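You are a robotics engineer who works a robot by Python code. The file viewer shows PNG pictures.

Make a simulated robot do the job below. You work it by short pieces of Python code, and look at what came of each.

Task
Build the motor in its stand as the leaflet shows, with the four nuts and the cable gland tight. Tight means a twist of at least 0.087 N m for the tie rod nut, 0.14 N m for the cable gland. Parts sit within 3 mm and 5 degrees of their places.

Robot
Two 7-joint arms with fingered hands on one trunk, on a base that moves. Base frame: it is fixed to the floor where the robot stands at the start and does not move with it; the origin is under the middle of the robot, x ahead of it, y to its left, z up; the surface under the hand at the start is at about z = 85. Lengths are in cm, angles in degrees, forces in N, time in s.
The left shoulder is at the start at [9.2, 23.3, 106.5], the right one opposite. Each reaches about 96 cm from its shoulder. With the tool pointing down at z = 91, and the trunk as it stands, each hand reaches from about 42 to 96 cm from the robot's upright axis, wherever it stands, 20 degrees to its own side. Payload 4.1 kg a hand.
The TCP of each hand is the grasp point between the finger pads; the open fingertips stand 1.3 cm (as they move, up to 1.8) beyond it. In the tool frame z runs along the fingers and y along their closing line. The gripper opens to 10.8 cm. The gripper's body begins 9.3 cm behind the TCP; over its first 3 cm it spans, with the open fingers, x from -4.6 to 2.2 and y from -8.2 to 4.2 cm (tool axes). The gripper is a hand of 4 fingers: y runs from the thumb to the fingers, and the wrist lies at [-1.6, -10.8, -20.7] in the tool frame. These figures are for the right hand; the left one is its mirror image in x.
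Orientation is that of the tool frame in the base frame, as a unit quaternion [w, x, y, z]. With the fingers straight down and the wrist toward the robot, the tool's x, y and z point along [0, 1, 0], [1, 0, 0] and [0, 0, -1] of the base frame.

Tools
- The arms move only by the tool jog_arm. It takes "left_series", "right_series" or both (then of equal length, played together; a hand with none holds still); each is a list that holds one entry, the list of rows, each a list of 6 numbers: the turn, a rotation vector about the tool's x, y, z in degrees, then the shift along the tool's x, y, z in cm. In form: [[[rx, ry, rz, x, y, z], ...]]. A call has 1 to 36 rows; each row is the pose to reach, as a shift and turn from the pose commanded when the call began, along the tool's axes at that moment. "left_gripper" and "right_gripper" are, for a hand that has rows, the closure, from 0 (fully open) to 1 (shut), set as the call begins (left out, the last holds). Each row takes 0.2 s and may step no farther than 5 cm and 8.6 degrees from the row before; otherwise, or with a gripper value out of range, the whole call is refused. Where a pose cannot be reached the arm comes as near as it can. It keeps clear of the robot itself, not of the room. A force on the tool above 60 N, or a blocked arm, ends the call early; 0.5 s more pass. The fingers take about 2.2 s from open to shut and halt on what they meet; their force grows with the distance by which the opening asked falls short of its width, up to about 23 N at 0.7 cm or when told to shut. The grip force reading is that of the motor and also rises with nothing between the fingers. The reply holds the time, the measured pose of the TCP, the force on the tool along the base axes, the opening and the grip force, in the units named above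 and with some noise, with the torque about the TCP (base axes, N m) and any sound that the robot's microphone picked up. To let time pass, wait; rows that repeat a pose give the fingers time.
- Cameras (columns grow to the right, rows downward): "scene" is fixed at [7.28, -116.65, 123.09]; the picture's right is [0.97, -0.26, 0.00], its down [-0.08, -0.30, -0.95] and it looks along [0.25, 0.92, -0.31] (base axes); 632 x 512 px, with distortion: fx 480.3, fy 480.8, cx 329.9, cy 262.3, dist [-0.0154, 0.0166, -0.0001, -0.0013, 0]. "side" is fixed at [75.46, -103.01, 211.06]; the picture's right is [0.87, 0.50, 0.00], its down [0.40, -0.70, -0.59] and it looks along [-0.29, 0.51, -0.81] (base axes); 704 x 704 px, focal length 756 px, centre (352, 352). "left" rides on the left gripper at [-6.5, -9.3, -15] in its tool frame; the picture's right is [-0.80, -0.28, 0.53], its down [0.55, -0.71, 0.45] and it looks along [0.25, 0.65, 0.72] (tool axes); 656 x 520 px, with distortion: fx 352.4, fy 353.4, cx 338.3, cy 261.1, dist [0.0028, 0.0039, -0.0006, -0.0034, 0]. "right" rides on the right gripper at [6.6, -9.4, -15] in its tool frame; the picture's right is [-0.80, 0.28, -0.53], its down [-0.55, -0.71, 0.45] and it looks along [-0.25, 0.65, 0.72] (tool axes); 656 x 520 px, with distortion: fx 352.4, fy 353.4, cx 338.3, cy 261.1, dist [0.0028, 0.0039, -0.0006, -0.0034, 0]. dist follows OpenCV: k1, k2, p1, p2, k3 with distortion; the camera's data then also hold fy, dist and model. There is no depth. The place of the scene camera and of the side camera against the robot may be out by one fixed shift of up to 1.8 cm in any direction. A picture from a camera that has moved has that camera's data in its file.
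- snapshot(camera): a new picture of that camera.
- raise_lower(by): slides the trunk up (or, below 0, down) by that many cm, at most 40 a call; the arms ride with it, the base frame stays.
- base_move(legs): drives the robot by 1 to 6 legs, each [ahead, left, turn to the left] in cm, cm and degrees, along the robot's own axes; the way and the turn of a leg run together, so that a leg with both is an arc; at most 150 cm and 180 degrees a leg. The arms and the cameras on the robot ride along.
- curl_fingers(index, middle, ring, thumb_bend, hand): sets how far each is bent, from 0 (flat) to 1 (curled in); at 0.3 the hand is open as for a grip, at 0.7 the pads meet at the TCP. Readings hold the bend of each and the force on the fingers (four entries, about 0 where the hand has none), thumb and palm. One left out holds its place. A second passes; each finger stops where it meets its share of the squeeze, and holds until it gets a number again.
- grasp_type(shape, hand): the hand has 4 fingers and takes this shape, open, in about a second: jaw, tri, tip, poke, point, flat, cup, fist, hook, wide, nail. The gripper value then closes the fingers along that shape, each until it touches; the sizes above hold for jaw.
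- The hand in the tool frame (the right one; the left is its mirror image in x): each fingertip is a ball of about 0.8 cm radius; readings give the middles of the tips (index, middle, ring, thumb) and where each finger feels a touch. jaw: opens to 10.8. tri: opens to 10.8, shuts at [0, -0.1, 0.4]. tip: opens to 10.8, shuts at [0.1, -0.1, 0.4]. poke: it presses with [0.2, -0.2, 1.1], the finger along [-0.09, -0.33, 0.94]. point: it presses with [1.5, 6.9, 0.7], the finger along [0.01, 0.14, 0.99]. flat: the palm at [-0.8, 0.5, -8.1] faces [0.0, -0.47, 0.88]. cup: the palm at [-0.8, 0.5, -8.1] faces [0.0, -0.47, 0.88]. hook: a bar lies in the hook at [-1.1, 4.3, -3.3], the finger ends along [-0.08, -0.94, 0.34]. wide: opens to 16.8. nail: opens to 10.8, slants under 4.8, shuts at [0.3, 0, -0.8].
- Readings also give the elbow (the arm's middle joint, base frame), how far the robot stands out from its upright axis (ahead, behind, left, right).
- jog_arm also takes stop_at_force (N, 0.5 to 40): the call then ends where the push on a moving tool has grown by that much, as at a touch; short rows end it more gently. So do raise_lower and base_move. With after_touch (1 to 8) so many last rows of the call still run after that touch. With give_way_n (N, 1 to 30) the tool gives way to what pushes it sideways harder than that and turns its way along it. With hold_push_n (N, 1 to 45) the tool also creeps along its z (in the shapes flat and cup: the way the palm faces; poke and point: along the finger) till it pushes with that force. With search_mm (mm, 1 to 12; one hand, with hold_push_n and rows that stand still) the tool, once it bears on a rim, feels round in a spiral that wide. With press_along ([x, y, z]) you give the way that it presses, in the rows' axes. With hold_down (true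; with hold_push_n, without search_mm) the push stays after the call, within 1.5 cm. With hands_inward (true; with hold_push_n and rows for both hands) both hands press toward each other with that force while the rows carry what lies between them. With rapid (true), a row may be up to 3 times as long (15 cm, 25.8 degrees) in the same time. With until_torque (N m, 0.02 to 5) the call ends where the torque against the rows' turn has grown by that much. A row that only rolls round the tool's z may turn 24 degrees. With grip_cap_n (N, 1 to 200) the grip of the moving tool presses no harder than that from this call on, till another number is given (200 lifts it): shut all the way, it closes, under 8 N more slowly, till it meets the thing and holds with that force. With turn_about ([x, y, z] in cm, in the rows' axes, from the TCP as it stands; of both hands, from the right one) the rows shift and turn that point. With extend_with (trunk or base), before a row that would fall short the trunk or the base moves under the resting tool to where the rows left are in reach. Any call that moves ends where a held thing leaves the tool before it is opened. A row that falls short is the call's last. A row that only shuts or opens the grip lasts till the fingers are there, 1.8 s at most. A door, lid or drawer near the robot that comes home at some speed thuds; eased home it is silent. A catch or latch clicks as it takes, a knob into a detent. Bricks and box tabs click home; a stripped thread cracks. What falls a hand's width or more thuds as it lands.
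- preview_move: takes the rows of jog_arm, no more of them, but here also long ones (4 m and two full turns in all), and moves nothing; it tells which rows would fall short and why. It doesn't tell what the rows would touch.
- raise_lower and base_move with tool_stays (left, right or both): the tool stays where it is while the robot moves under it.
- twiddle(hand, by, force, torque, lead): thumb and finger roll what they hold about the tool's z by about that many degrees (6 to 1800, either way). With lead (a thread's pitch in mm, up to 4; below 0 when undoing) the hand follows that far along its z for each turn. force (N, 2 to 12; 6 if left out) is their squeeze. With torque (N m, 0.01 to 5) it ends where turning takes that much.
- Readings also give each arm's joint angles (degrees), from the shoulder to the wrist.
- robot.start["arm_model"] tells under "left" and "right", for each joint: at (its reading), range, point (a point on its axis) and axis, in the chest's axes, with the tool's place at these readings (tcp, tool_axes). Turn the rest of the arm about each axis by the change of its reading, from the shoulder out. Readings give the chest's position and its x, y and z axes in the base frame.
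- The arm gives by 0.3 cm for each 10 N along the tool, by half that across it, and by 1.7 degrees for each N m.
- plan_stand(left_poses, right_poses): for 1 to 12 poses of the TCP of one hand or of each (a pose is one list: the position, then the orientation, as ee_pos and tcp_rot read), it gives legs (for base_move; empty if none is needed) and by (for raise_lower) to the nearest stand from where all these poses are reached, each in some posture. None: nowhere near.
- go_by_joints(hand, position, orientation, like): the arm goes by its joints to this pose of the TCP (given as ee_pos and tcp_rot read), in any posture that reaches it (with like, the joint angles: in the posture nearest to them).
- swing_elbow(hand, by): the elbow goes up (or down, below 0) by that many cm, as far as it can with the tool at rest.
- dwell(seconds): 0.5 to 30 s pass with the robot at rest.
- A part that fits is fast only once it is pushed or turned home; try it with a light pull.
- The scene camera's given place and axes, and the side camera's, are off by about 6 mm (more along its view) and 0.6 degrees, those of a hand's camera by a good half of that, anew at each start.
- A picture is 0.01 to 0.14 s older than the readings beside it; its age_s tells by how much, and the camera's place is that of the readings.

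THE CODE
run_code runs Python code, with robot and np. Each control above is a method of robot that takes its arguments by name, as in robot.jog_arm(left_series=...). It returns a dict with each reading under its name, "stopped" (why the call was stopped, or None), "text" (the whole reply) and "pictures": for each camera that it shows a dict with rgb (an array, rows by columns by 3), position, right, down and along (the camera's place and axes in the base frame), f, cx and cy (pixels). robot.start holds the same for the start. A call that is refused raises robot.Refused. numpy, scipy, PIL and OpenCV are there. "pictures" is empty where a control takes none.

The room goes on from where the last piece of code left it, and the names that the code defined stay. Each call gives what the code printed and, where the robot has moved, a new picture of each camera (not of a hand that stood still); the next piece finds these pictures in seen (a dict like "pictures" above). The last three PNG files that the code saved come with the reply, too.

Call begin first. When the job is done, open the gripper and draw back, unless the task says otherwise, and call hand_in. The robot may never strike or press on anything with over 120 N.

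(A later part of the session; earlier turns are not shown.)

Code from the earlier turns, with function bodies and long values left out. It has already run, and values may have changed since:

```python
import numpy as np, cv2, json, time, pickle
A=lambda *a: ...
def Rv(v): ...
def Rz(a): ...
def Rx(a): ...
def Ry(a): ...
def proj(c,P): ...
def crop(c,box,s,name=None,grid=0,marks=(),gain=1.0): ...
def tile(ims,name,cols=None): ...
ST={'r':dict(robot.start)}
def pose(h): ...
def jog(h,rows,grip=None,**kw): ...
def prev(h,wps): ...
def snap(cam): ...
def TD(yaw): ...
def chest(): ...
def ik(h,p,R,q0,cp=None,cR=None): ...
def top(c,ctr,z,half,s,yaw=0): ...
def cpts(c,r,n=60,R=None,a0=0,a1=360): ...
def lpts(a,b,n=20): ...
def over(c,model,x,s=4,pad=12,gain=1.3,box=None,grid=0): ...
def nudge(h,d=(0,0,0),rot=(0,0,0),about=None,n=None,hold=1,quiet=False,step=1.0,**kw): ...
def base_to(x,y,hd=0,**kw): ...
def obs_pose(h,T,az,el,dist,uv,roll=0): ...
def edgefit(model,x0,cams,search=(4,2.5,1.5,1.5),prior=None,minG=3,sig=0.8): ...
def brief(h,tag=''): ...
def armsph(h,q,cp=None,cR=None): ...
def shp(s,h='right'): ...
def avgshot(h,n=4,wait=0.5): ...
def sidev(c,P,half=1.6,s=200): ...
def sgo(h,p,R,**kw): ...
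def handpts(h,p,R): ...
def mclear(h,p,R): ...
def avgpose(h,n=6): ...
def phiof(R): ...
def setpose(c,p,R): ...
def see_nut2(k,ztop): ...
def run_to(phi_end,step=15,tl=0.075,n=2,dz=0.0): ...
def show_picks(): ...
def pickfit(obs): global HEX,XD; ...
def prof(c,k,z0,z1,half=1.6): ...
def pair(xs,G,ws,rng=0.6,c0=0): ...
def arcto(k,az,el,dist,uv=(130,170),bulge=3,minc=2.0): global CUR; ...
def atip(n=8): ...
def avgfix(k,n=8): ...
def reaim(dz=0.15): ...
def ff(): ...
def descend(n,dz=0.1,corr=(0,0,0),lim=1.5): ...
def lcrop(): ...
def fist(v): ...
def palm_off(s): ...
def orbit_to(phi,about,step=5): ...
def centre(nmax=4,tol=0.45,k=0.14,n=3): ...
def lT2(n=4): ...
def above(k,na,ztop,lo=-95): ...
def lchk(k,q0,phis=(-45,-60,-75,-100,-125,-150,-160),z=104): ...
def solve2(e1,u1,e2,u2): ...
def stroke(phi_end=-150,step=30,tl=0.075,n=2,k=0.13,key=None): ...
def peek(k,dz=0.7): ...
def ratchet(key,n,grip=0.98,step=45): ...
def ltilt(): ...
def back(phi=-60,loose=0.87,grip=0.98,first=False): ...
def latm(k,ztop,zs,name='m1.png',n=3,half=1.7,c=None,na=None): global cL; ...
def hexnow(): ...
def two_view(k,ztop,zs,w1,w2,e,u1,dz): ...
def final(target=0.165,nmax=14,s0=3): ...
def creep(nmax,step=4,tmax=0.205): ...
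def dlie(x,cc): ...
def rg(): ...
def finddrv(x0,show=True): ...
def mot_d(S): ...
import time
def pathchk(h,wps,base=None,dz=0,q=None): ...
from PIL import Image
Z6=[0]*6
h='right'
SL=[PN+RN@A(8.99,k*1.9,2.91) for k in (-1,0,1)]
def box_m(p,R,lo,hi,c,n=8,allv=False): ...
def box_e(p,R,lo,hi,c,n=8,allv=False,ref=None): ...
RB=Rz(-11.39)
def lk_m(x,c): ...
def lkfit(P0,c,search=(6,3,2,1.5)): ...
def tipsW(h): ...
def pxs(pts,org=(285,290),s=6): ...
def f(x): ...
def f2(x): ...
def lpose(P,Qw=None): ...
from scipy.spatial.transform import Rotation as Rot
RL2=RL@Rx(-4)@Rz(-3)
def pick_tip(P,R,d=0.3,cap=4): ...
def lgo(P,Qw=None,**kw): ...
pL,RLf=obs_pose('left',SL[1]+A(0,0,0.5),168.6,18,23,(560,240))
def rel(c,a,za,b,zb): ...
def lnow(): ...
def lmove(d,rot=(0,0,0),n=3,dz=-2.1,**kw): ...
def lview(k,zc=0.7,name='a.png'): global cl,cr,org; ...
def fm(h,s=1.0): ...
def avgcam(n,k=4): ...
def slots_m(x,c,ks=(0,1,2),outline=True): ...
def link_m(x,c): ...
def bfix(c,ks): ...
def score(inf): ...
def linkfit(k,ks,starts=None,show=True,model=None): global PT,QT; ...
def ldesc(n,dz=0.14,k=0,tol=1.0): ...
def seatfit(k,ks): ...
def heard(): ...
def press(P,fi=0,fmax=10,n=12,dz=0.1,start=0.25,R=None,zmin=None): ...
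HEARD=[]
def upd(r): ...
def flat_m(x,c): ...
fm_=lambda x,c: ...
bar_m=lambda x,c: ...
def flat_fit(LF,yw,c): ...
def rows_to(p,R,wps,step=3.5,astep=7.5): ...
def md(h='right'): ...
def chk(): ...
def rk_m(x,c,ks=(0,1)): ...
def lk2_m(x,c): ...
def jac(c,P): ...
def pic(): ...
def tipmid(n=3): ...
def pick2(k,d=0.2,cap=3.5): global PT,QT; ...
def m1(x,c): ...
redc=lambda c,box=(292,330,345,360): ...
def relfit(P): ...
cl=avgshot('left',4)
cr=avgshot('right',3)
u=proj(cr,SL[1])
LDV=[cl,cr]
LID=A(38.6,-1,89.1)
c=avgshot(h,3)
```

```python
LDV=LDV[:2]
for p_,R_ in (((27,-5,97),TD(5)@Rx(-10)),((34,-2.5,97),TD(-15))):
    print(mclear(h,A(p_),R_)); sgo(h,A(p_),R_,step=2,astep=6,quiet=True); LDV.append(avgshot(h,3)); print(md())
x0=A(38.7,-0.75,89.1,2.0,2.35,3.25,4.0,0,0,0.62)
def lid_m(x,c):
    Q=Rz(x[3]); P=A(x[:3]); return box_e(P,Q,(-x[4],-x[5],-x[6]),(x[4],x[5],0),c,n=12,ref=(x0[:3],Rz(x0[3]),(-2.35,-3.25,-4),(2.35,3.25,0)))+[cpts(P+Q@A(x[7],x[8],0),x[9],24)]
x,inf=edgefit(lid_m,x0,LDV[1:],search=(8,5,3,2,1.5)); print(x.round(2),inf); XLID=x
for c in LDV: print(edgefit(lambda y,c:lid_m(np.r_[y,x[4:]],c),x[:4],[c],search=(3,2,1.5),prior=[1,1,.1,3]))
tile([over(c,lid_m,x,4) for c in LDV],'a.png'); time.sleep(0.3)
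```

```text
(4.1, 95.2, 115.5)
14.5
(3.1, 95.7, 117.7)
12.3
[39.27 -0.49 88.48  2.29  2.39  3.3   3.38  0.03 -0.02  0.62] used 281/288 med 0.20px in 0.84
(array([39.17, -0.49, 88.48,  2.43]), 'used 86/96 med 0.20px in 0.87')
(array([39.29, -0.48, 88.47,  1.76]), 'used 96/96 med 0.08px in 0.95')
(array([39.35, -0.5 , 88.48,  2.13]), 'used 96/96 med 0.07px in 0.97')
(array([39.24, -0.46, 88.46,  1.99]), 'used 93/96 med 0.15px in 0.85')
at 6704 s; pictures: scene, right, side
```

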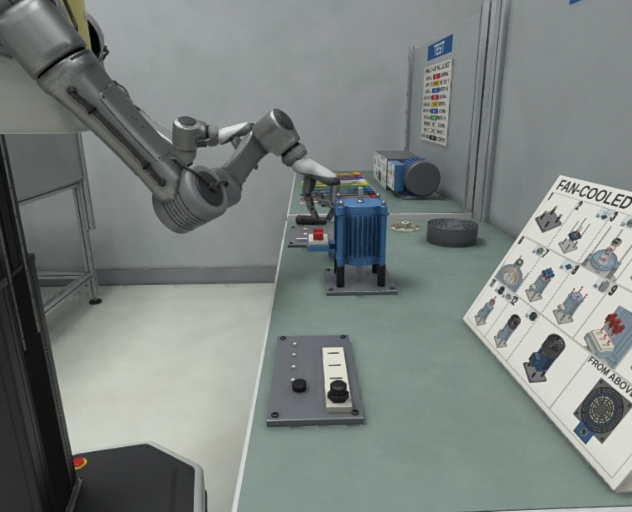

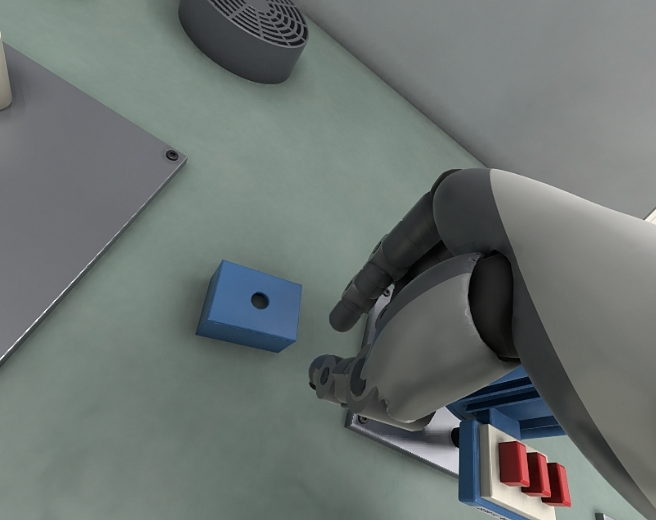

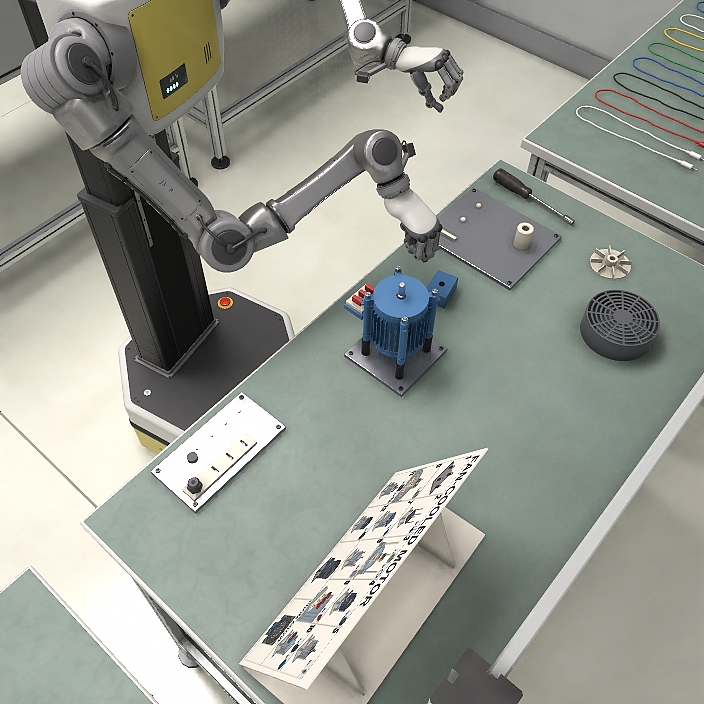

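```python
LIDP=A(39.28,-0.48,88.48); LIDY=2.1
sgo(h,(24,-6,104),TD(20),step=2.5,astep=6,quiet=True); sgo(h,(20,-32,104),TD(30),step=3,astep=6,quiet=True)
base_to(-25,-30,0,tool_stays='right'); brief('left'); print(ST['r']['left_joint angles'],chest()[0])
shp('tri','left'); jog('left',[Z6]*4,grip=0.2); print(ST['r']['left_fingertips'],ST['r']['left_gripper_width'])
RLL=TD(LIDY-90)@Ry(20)
for P,R in ((LIDP,RLL),(SL[1]+A(0,0,2),TD(-101.39)@Ry(20))):
    for q0 in ([-15,50,50,115,-35,-45,25],A(ST['r']['left_joint angles'])):
        q,e=ik('left',P,R,A(q0)); print(q.round(),round(e,1),mot_d(armsph('left',q,*chest())))
```

```text
base [-25.24, -30.14, -0.1] None 
[l] t=6714 p=[ 26.42   9.63 108.83] yaw=3.2 tilt=45.0 F=[ 0.  -0.5  0.1] T=[ 0.   -0.01  0.02] w=2.12 g=0.1 ff=[0.1, 0.1, 0.0, 0.0, 0.0, 0.0]  
[-12.0, 75.8, -31.7, 124.2, -52.3, -46.7, 116.9] [-24.76 -30.02 136.99]
[[-0.86, 5.09, 0.51], [0.95, 4.99, 0.39], [2.63, -0.83, -5.94], [0.63, -5.09, 0.27]] 8.92
[  82.   52. -142.   89.   67.   23.  -13.] 0 14.9
[ 31.  49. -43.  65. -77.  50.  78.] 0 14.9
[  74.   60. -107.  119.   57.  -14.  -18.] 0 7.5
[ 67.  60. -98.  99. -62.  20.  95.] 0 7.5
at 6716 s; pictures: scene, right, left, side
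```

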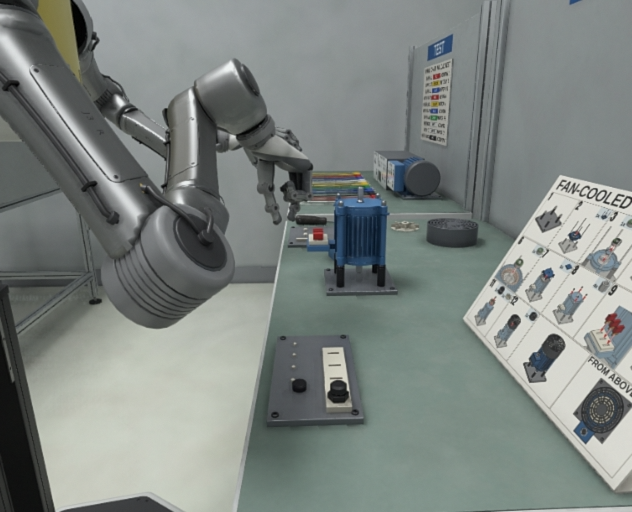

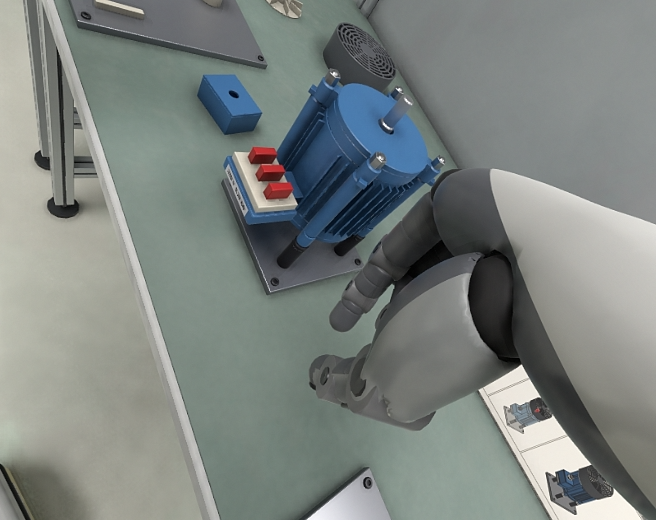

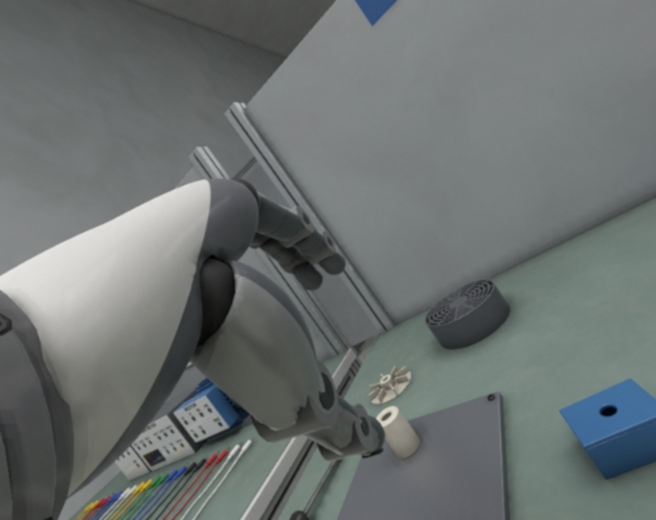

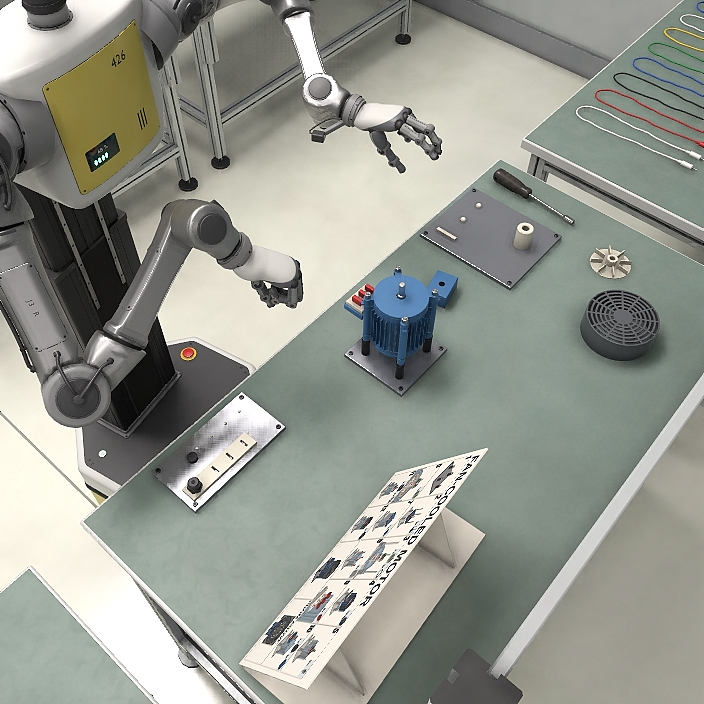

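```python
hl='left'; MLd=A(0.2,-0.03,0.4)
sgo(hl,(32,4,102),TD(-45)@Ry(10),step=2.5,astep=6,quiet=True); print(ST['r']['left_joint angles'])
sgo(hl,LIDP+A(0,0,5)-RLL@MLd,RLL,step=2,astep=6); print(ST['r']['left_joint angles'],md(hl),ST['r']['left_elbow'])
c=avgshot(hl,3); c=setpose(c,*avgpose(hl,2)); x0=XLID
y,inf=edgefit(lambda y,c:lid_m(np.r_[y,XLID[4:]],c),np.r_[LIDP,LIDY],[c],search=(4,3,2,1.5),prior=[1,1,.1,3]); print(y.round(2),inf)
over(c,lid_m,np.r_[y,XLID[4:]],4).save('a.png'); time.sleep(0.3)
```

```text
[67.0, 84.3, -103.6, 119.9, 30.9, -20.2, 42.7]
[l] t=6721 p=[38.97 -0.61 93.89] yaw=-88.0 tilt=20.4 F=[0.8 0.1 0. ] T=[-0.02 -0.01  0.  ] w=8.93 g=0.0 ff=[0.1, 0.1, 0.0, 0.0, 0.1, 0.0]  
[77.9, 63.5, -127.2, 92.4, 28.5, 16.3, 15.6] 15.7 [11.2, 19.93, 138.49]
[39.12 -0.45 88.39  2.31] used 96/96 med 0.14px in 0.97
at 6723 s; pictures: scene, left, side, a.png
```

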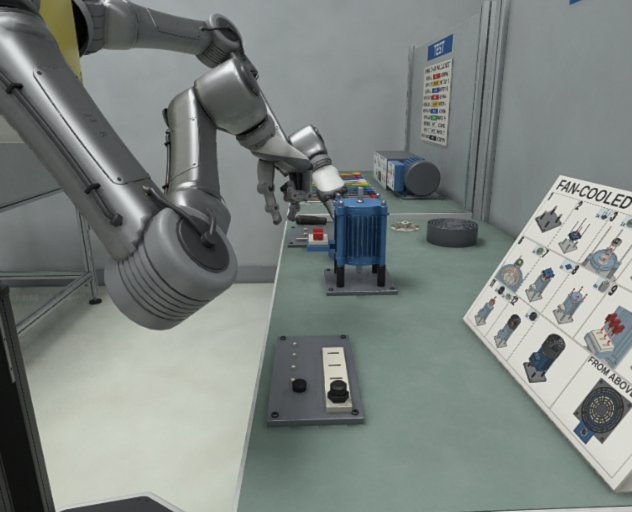

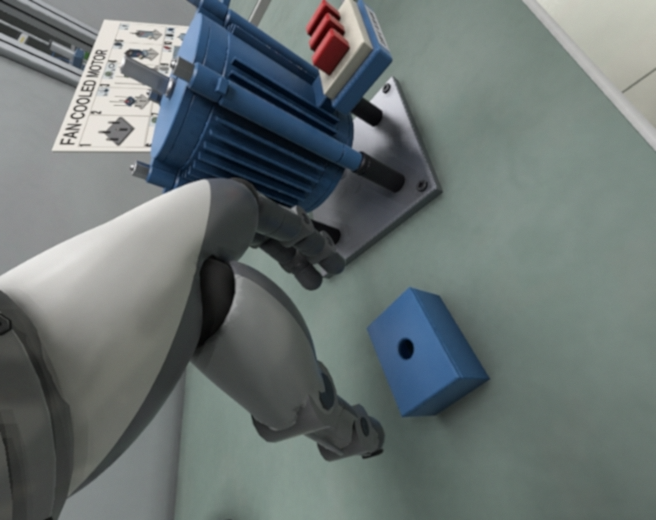

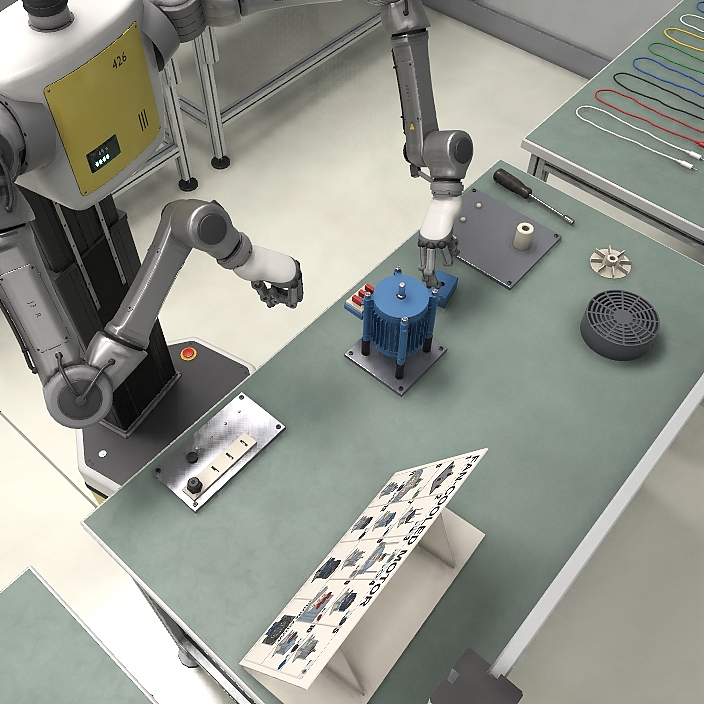

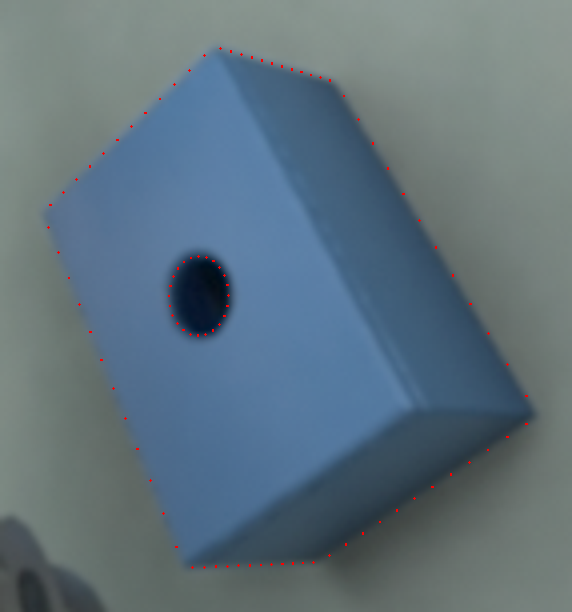

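```python
P=A(39.17,-0.46,88.42); Ql=Rz(2.2)
sgo(hl,P+A(0,0,-1.3)-RLL@MLd,RLL,step=0.8,stop_at_force=4); print(((tipsW(hl)[[0,1,3]]-P)@Ql).round(2))
jog(hl,[Z6]*8,grip=0.6,grip_cap_n=5); brief(hl); print(((tipsW(hl)[[0,1,3]]-P)@Ql).round(2))
p,R=pose(hl); LP,LQ=R.T@(P-p),R.T@Ql
def lid6(x,c,ref=None):
    P=A(x[:3]); Q=RB@Rv(x[3:6]); return box_e(P,Q,(-2.39,-3.3,-3.38),(2.39,3.3,0),c,n=12,allv=True,ref=ref or (P,Q,(-2.39,-3.3,-3.38),(2.39,3.3,0)))+[cpts(P,0.62,24,R=Q)]
def lidfit(cams,x0,search=(4,3,2,1.5),prior=[1,1,1,5,5,5]):
    ref=(A(x0[:3]),RB@Rv(x0[3:6]),(-2.39,-3.3,-3.38),(2.39,3.3,0)); m=lambda x,c:lid6(x,c,ref)
    x,inf=edgefit(m,x0,cams,search=search,prior=prior); return x,inf,m
def lidnow():
    p,R=pose(hl); return np.r_[p+R@LP,np.degrees(Rot.from_matrix(RB.T@R@LQ).as_rotvec())]
nudge(hl,(0,0,1.5),step=0.4)
for w in (0.5,3):
    c=avgshot(hl,3,wait=w); x0=lidnow(); x,inf,m=lidfit([c],x0); print((x-x0).round(2),inf)
over(c,m,x,4).save('a.png'); time.sleep(0.3)
```

```text
[l] t=6726 p=[38.82 -0.45 87.39] yaw=-88.2 tilt=19.8 F=[-0.2  0.5 -0.2] T=[0.03 0.01 0.01] w=8.93 g=0.1 ff=[0.0, 0.1, 0.0, 0.0, 0.0, 0.0]  
[[-1.02 -5.07 -1.78]
 [ 0.57 -5.05 -1.07]
 [ 0.37  5.11 -1.09]]
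[l] t=6728 p=[38.81 -0.41 87.38] yaw=-88.0 tilt=19.8 F=[ 0.2 -0.2  0. ] T=[-0.01  0.06  0.01] w=6.31 g=5.2 ff=[1.5, 2.7, 0.1, 0.1, 4.2, 0.1]  
[[-1.06 -3.71 -1.85]
 [ 0.67 -3.62 -1.07]
 [ 0.15  4.18 -1.2 ]]
[l] t=6730 p=[38.88 -0.52 88.91] yaw=-88.0 tilt=19.8 F=[ 0.2  0.2 -1.4] T=[-0.03 -0.04  0.  ] w=6.33 g=4.8 ff=[1.6, 2.4, 0.0, 0.0, 4.3, 0.0]  
[-0.23  0.32  0.06  0.52 -1.1   0.23] used 88/132 med 0.28px in 0.77
[-0.15  0.3  -0.02  0.03 -0.83  0.36] used 85/132 med 0.25px in 0.80
at 6733 s; pictures: scene, left, side, a.png
```

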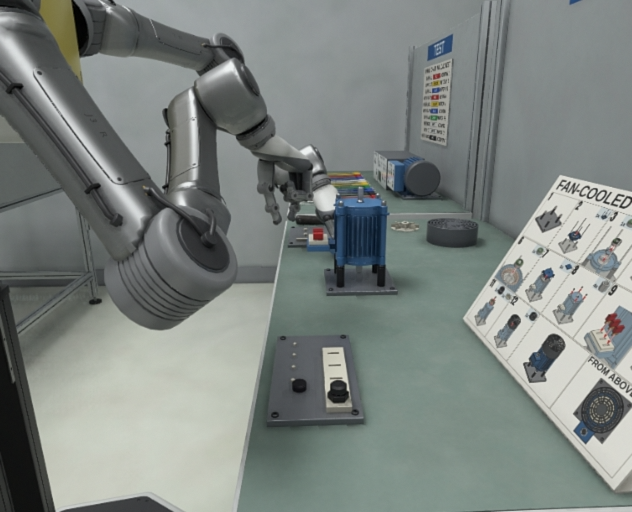

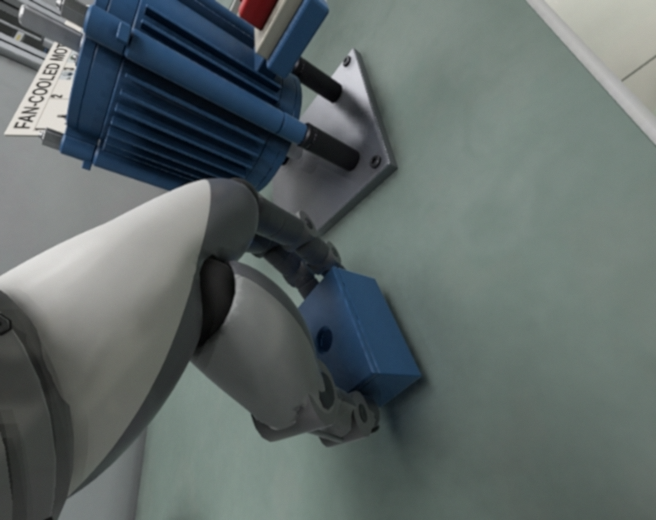

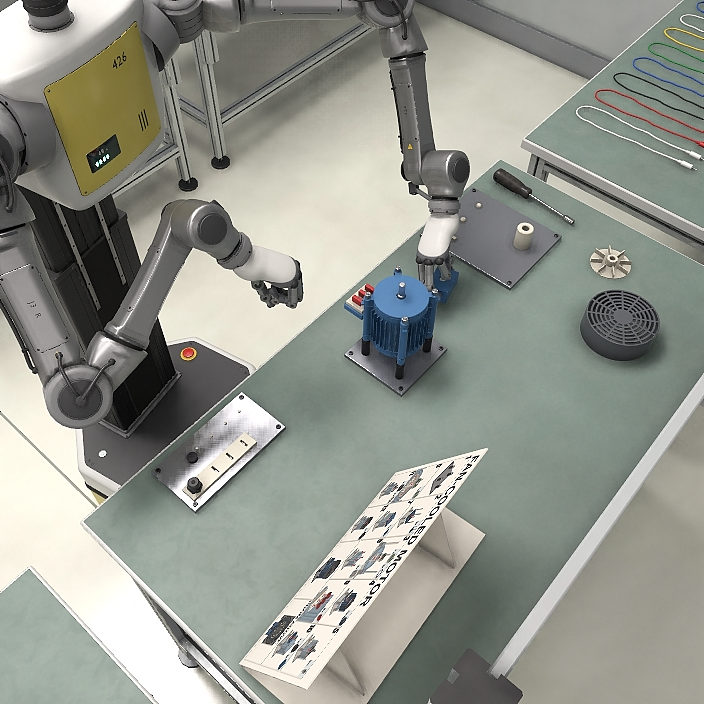

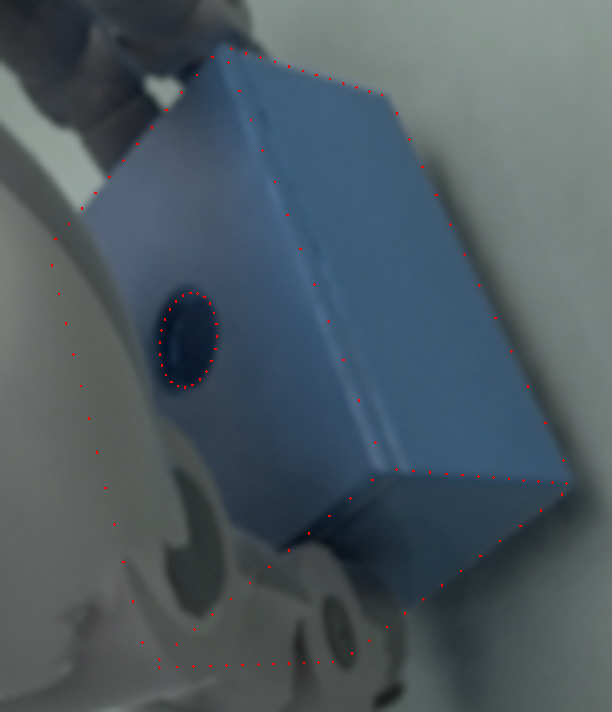

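```python
def lidset(x,c):
    global LP,LQ
    LP=c['tR'].T@(x[:3]-c['tp']); LQ=c['tR'].T@RB@Rv(x[3:6])
lidset(x,c)
def lidgo(P,Q=None,**kw):
    Q=RB if Q is None else Q; Rn=Q@LQ.T; return sgo(hl,A(P)-Rn@LP,Rn,**kw)
LS=SL[1]+A(0,0,2.42)   # lid top centre when seated
lidgo((37,0,94),Rz(0),step=1.5,quiet=True); lidgo((28,-4,102),step=2,quiet=True); print(ST['r']['left_joint angles'])
pR,RR=obs_pose(h,SL[1]+A(0,0,0.5),208,16,21,(130,250)); Pts=handpts(h,pR,RR); print(pR.round(1),mclear(h,pR,RR),Pts.round(0).tolist()); print(prev(h,[(pR,RR)])[:100])
lidgo(LS+RB@A(-1.5,0,4.0),step=2); print(ST['r']['left_joint angles'],md(hl)); print(handpts(hl,*pose(hl)).round(0).tolist())
```

```text
[91.4, 73.2, -138.3, 113.5, 14.1, 16.0, 18.2]
[ 29.5 -28.9  98.4] (1.4, 95.4, 108.2) [[30.0, -34.0, 95.0], [34.0, -33.0, 100.0], [31.0, -34.0, 105.0], [28.0, -35.0, 108.0], [24.0, -36.0, 98.0], [19.0, -37.0, 103.0], [28.0, -27.0, 95.0], [32.0, -26.0, 100.0], [29.0, -26.0, 105.0], [26.0, -27.0, 108.0], [22.0, -28.0, 98.0], [17.0, -30.0, 103.0], [11.0, -27.0, 102.0], [8.0, -37.0, 105.0]]
every row is in reach
right fingertips at the last pose, as now bent (base frame): [[30.9, -28.5, 99
[l] t=6738 p=[ 27.66 -17.41 101.1 ] yaw=-101.6 tilt=19.2 F=[ 0.2  0.4 -0.5] T=[-0.01  0.02  0.02] w=6.17 g=5.0 ff=[1.6, 2.5, 0.0, 0.1, 4.1, 0.0]  
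[87.1, 61.5, -125.6, 119.5, 17.4, -1.9, 24.7] 11.2
[[33.0, -16.0, 102.0], [32.0, -21.0, 102.0], [30.0, -23.0, 107.0], [28.0, -23.0, 111.0], [32.0, -13.0, 107.0], [30.0, -13.0, 114.0], [26.0, -14.0, 99.0], [25.0, -20.0, 99.0], [23.0, -22.0, 104.0], [21.0, -21.0, 109.0], [25.0, -12.0, 105.0], [22.0, -11.0, 112.0], [19.0, -6.0, 113.0], [25.0, -6.0, 121.0]]
at 6738 s; pictures: scene, left, side
```

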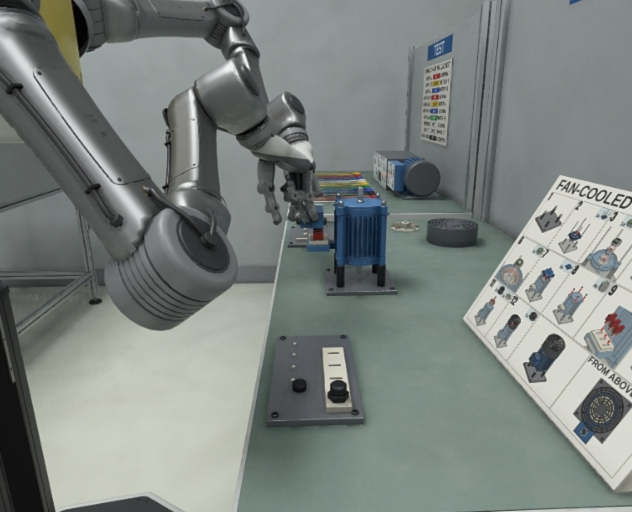

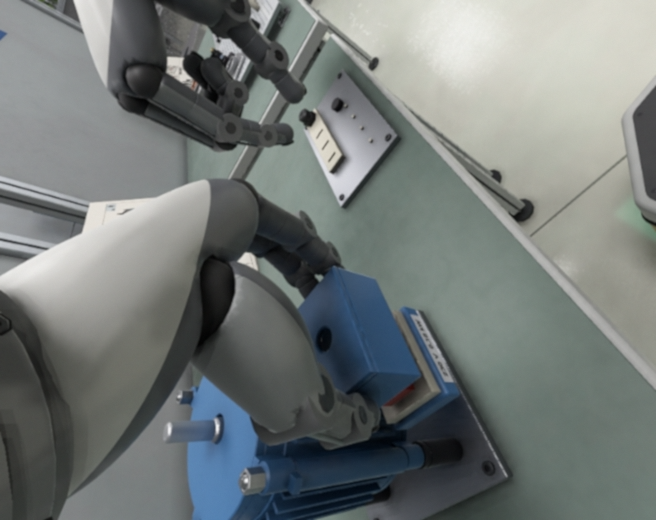

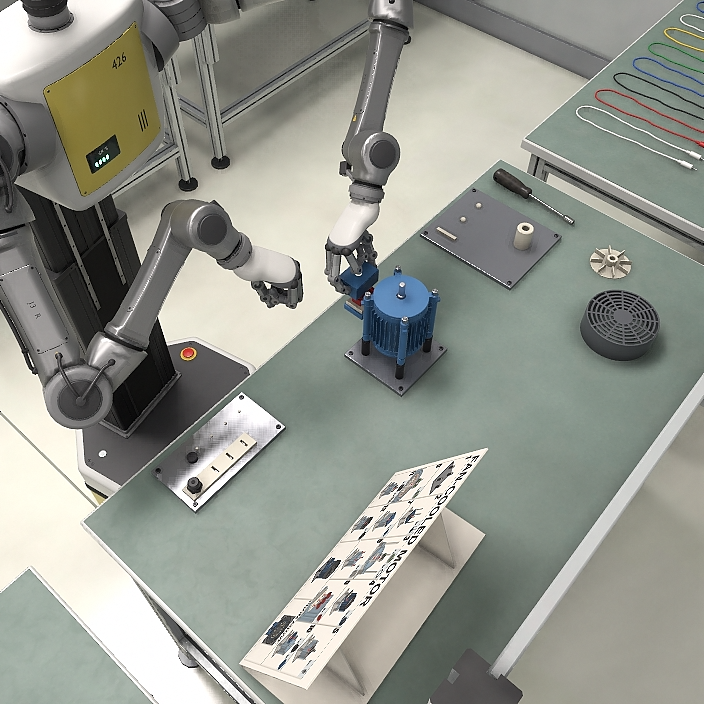

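```python
pR=pR+A(-2,-2.5,0)
sgo(h,pR+A(-3,-3,2),RR,step=2.5,astep=6,quiet=True); sgo(h,pR,RR,step=1.5,quiet=True)
lidgo(LS+A(0,0,3.0),step=0.5,stop_at_force=4)
B0=SL[1]-A(0,0,0.96)   # top centre of the blue base
def base_m(x,c):
    d=RB@A(x[:3]); Q=RB@Rz(x[3]); W=lambda *a:B0+d+Q@A(a); s=-1 if c['hand']=='right' else 1
    return [lpts(W(-2.38,-3.2,-1.1),W(-2.38,3.2,-1.1),14),lpts(W(-2.3,s*3.3,-1.1),W(1.5,s*3.3,-1.1),10),lpts(W(-2.38,-s*3.3,-1.0),W(-2.38,-s*3.3,-.1),4),
            lpts(W(-2.04,-2.85,0),W(-2.04,2.85,0),14),lpts(W(-1.95,s*2.95,0),W(1.9,s*2.95,0),10),lpts(W(-2.04,-s*2.95,.1),W(-2.04,-s*2.95,.85),4),lpts(W(2.04,s*2.95,.1),W(2.04,s*2.95,.85),4)]
def lidview(show=True):
    global cl,cr
    cl=avgshot(hl,3); cr=avgshot(h,3,wait=0); cams=[]; ims=[]
    for c in (cl,cr):
        xb,inf=edgefit(base_m,A(0,0,0,0),[c],search=(4,3,2,1.5),prior=[.3,.3,.1,.3]); print(c['hand'],'base',xb.round(2),inf); c=dict(c); c['position']=c['position']-RB@xb[:3]; c['xb']=xb; cams.append(c)
    x0=lidnow(); x0[:3]=cl['tp']+cl['tR']@LP-RB@cams[0]['xb'][:3]
    x,inf,m=lidfit(cams,x0,prior=[1,1,1,3,3,3]); Q=RB@Rv(x[3:]); bt=(x[:3]+Q@A(0,0,-3.38)-B0)@RB; print('lid bottom centre',bt.round(2),'rot',x[3:].round(1),inf)
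    if show: tile([over(c,lambda x,c:m(x,c)+base_m(A(0,0,0,0),c),x,5,pad=10) for c in cams],'a.png'); time.sleep(0.3)
    return x,bt
x,bt=lidview()
```

```text
[l] t=6743 p=[ 29.05 -17.7  100.06] yaw=-102.1 tilt=19.0 F=[ 0.1 -0.4 -0.6] T=[0.02 0.   0.  ] w=6.27 g=5.0 ff=[1.6, 2.4, 0.0, 0.1, 4.1, 0.0]  
left base [-0.03  0.17 -0.01 -0.02] used 54/60 med 0.38px in 0.69
right base [-0.09 -0.01 -0.03 -0.11] used 54/60 med 0.32px in 0.70
lid bottom centre [-0.06 -0.2   3.06] rot [ 0.9  0.1 -0.9] used 213/264 med 0.39px in 0.66
at 6744 s; pictures: scene, right, left, side
```

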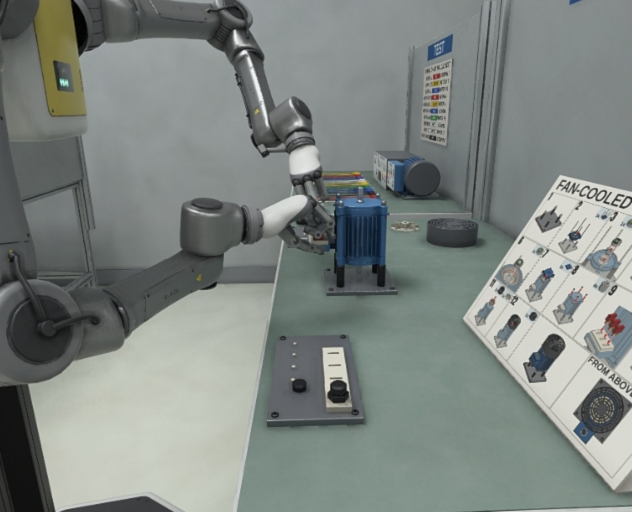

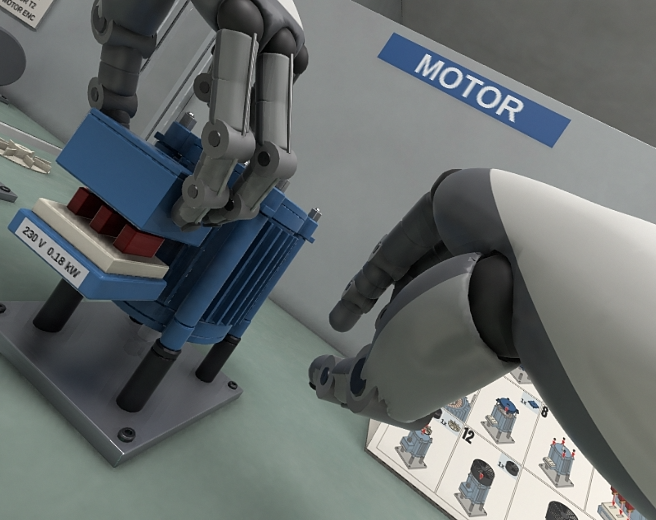

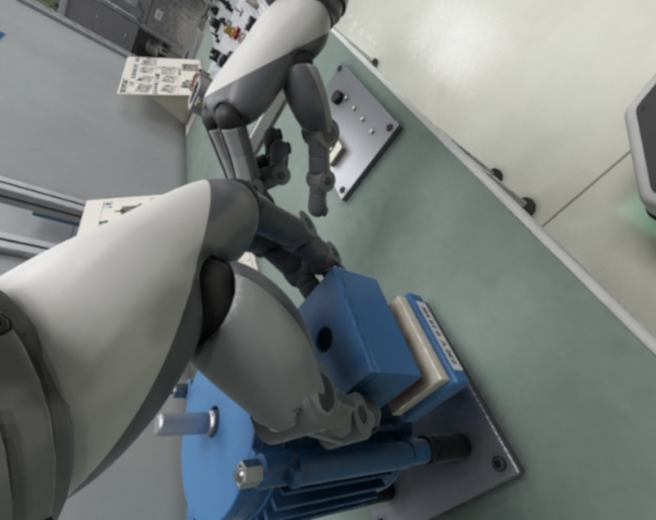

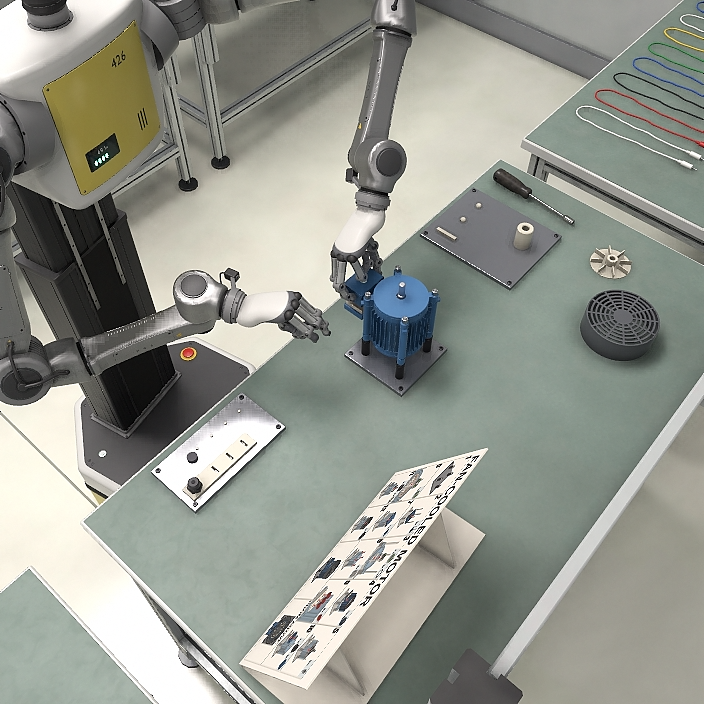

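```python
def lidmove(d,rot=(0,0,0),n=None,**kw):
    x_=lidnow(); return nudge(hl,RB@A(d),RB@A(rot),about=x_[:3]-A(0,0,3.38),n=n,step=0.3,**kw)
lidmove((0.06,0.2,-0.5),(-0.9,0,0.9),n=3); lidmove((0,0,-1.25),stop_at_force=3)
x,bt=lidview(); time.sleep(1.0); Image.open('a.png').save('b.png'); time.sleep(0.5)
```

```text
[l] t=6745 p=[ 29.21 -17.46  99.57] yaw=-101.2 tilt=18.8 F=[-0.8  1.  -1.2] T=[-0.02 -0.02  0.  ] w=6.3 g=5.5 ff=[1.6, 2.5, 0.0, 0.1, 4.0, 0.0]  
[l] t=6747 p=[ 29.14 -17.36  98.5 ] yaw=-101.2 tilt=18.8 F=[-0.4 -0.4 -1.4] T=[-0.02 -0.01  0.  ] w=6.24 g=5.2 ff=[1.6, 2.5, 0.0, 0.1, 4.1, 0.0]  
left base [ 0.05  0.19 -0.01  0.03] used 49/60 med 0.11px in 0.78
right base [-0.08  0.01 -0.04 -0.1 ] used 54/60 med 0.25px in 0.72
lid bottom centre [-0.01  0.07  1.34] rot [0.1 0.3 0.2] used 218/264 med 0.41px in 0.68
at 6747 s; pictures: scene, left, side
```

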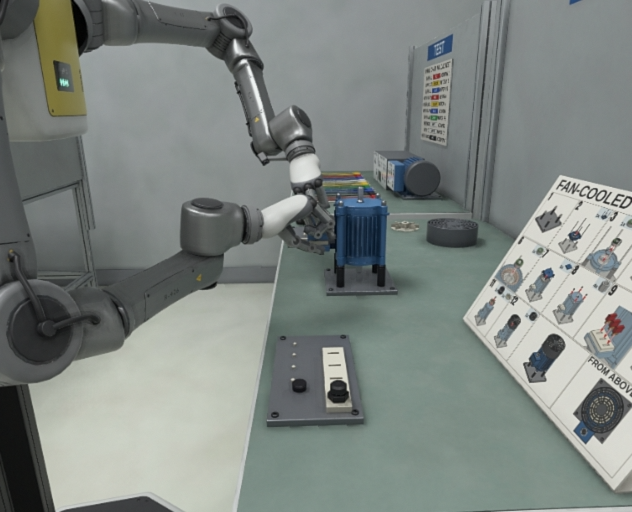

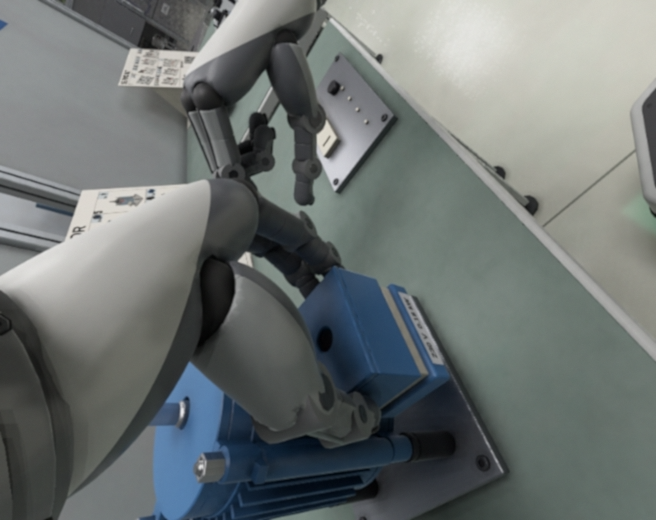

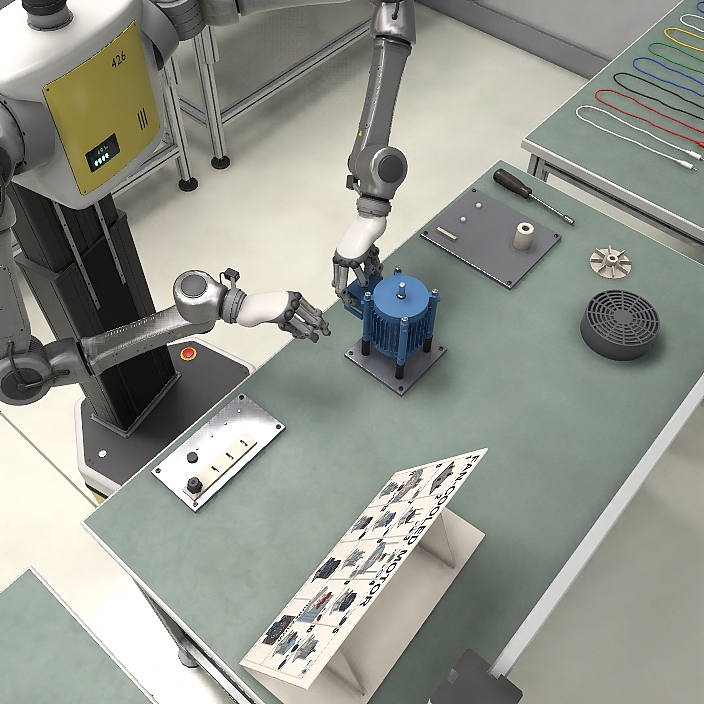

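```python
_tile=tile
def tile(ims,name,cols=None):
    _tile(ims,name,cols); im=Image.open(name); k=max(im.size)/1800
    if k>1: im.resize((int(im.size[0]/k),int(im.size[1]/k)),Image.LANCZOS).save(name)
tile([sidev(cr,B0+A(0,0,1.2),4.8,90),sidev(cl,B0+A(0,0,1.2),4.8,90)],'a.png'); time.sleep(0.3)
```

```text
at 6747 s; pictures: a.png
```

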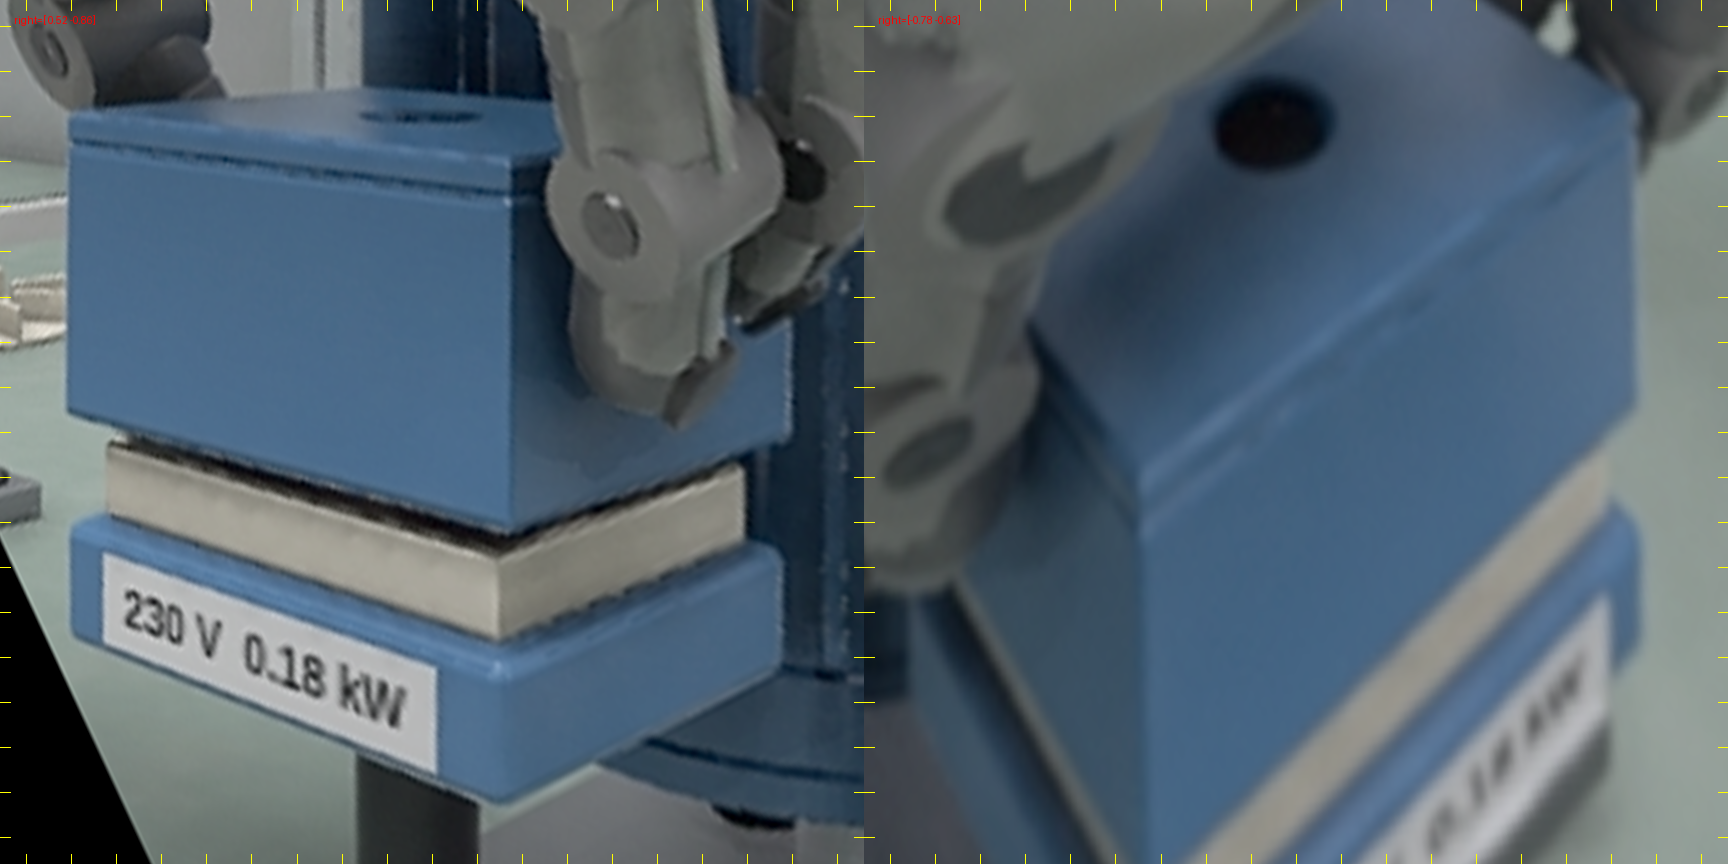

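```python
lidmove((-0.04,-0.06,-0.1),n=2,quiet=True); f0=fm(hl,1.5); ims=[]
for i in range(8):
    r=nudge(hl,(0,0,-0.16),n=1,hold=3,quiet=True); f_=(A(r['left_wrist_force'])-f0)@RB; print(i,(lidnow()[2]-3.38-B0[2]).round(2),f_.round(1),r['left_finger forces'])
    if i%2==1 or f_[2]>2.5: ims.append(sidev(snap(h),B0+A(0,0,1.2),4.8,45))
    if f_[2]>2.5 or r['left_finger forces'][4]<2: break
tile(ims,'a.png'); time.sleep(0.3)
```

```text
0 0.97 [-1.7  0.4  0. ] [0.2, 0.4, 0.0, 0.0, 1.9, 0.0]
Traceback (most recent call last):
  File "code758", line 6, in <module>
    tile(ims,'a.png'); time.sleep(0.3)
    ~~~~^^^^^^^^^^^^^
  File "code757", line 3, in tile
    _tile(ims,name,cols); im=Image.open(name); k=max(im.size)/1800
    ~~~~~^^^^^^^^^^^^^^^
ZeroDivisionError: integer division or modulo by zero
at 6752 s; pictures: scene, left, side
```

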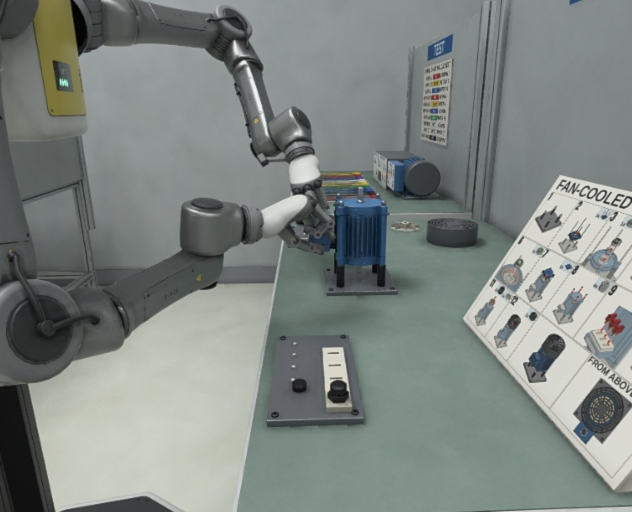

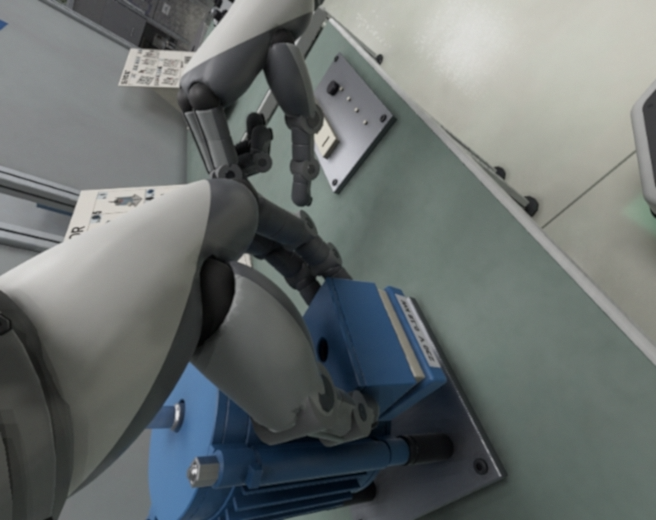

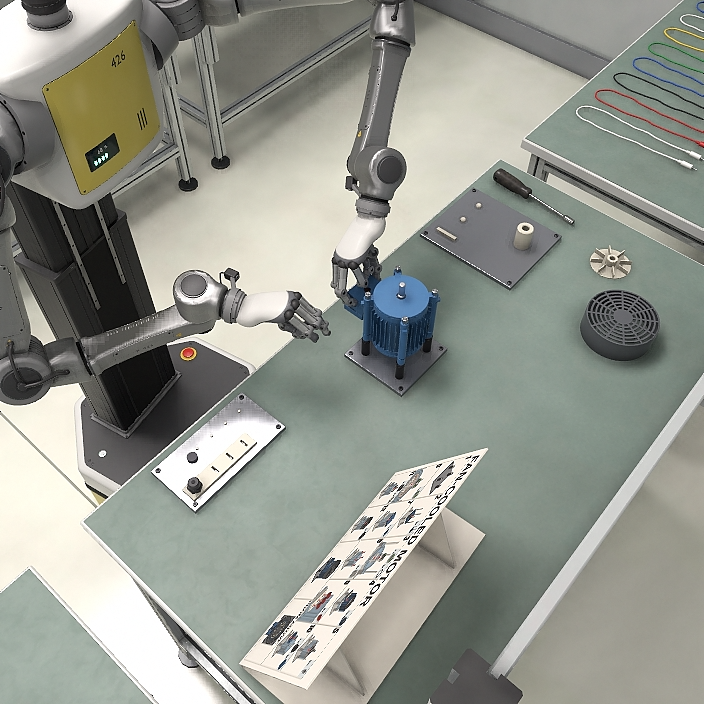

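```python
cl=avgshot(hl,3); cr=avgshot(h,3,wait=0); brief(hl); print(((tipsW(hl)[[0,1,3]]-B0)@RB).round(2))
tile([sidev(cr,B0+A(0,0,1.6),5,88),sidev(cl,B0+A(0,0,1.6),5,88)],'a.png'); time.sleep(0.3)
```

```text
[l] t=6755 p=[ 29.   -17.56  98.15] yaw=-101.1 tilt=18.8 F=[-4.  -0.6  0.5] T=[-0.08  0.01  0.06] w=5.73 g=4.8 ff=[0.4, 0.3, 0.0, 0.1, 1.5, 0.0]  
[[-0.98 -3.39  2.76]
 [ 0.59 -3.55  3.31]
 [ 0.06  3.99  3.19]]
at 6759 s; pictures: scene, side, a.png
```

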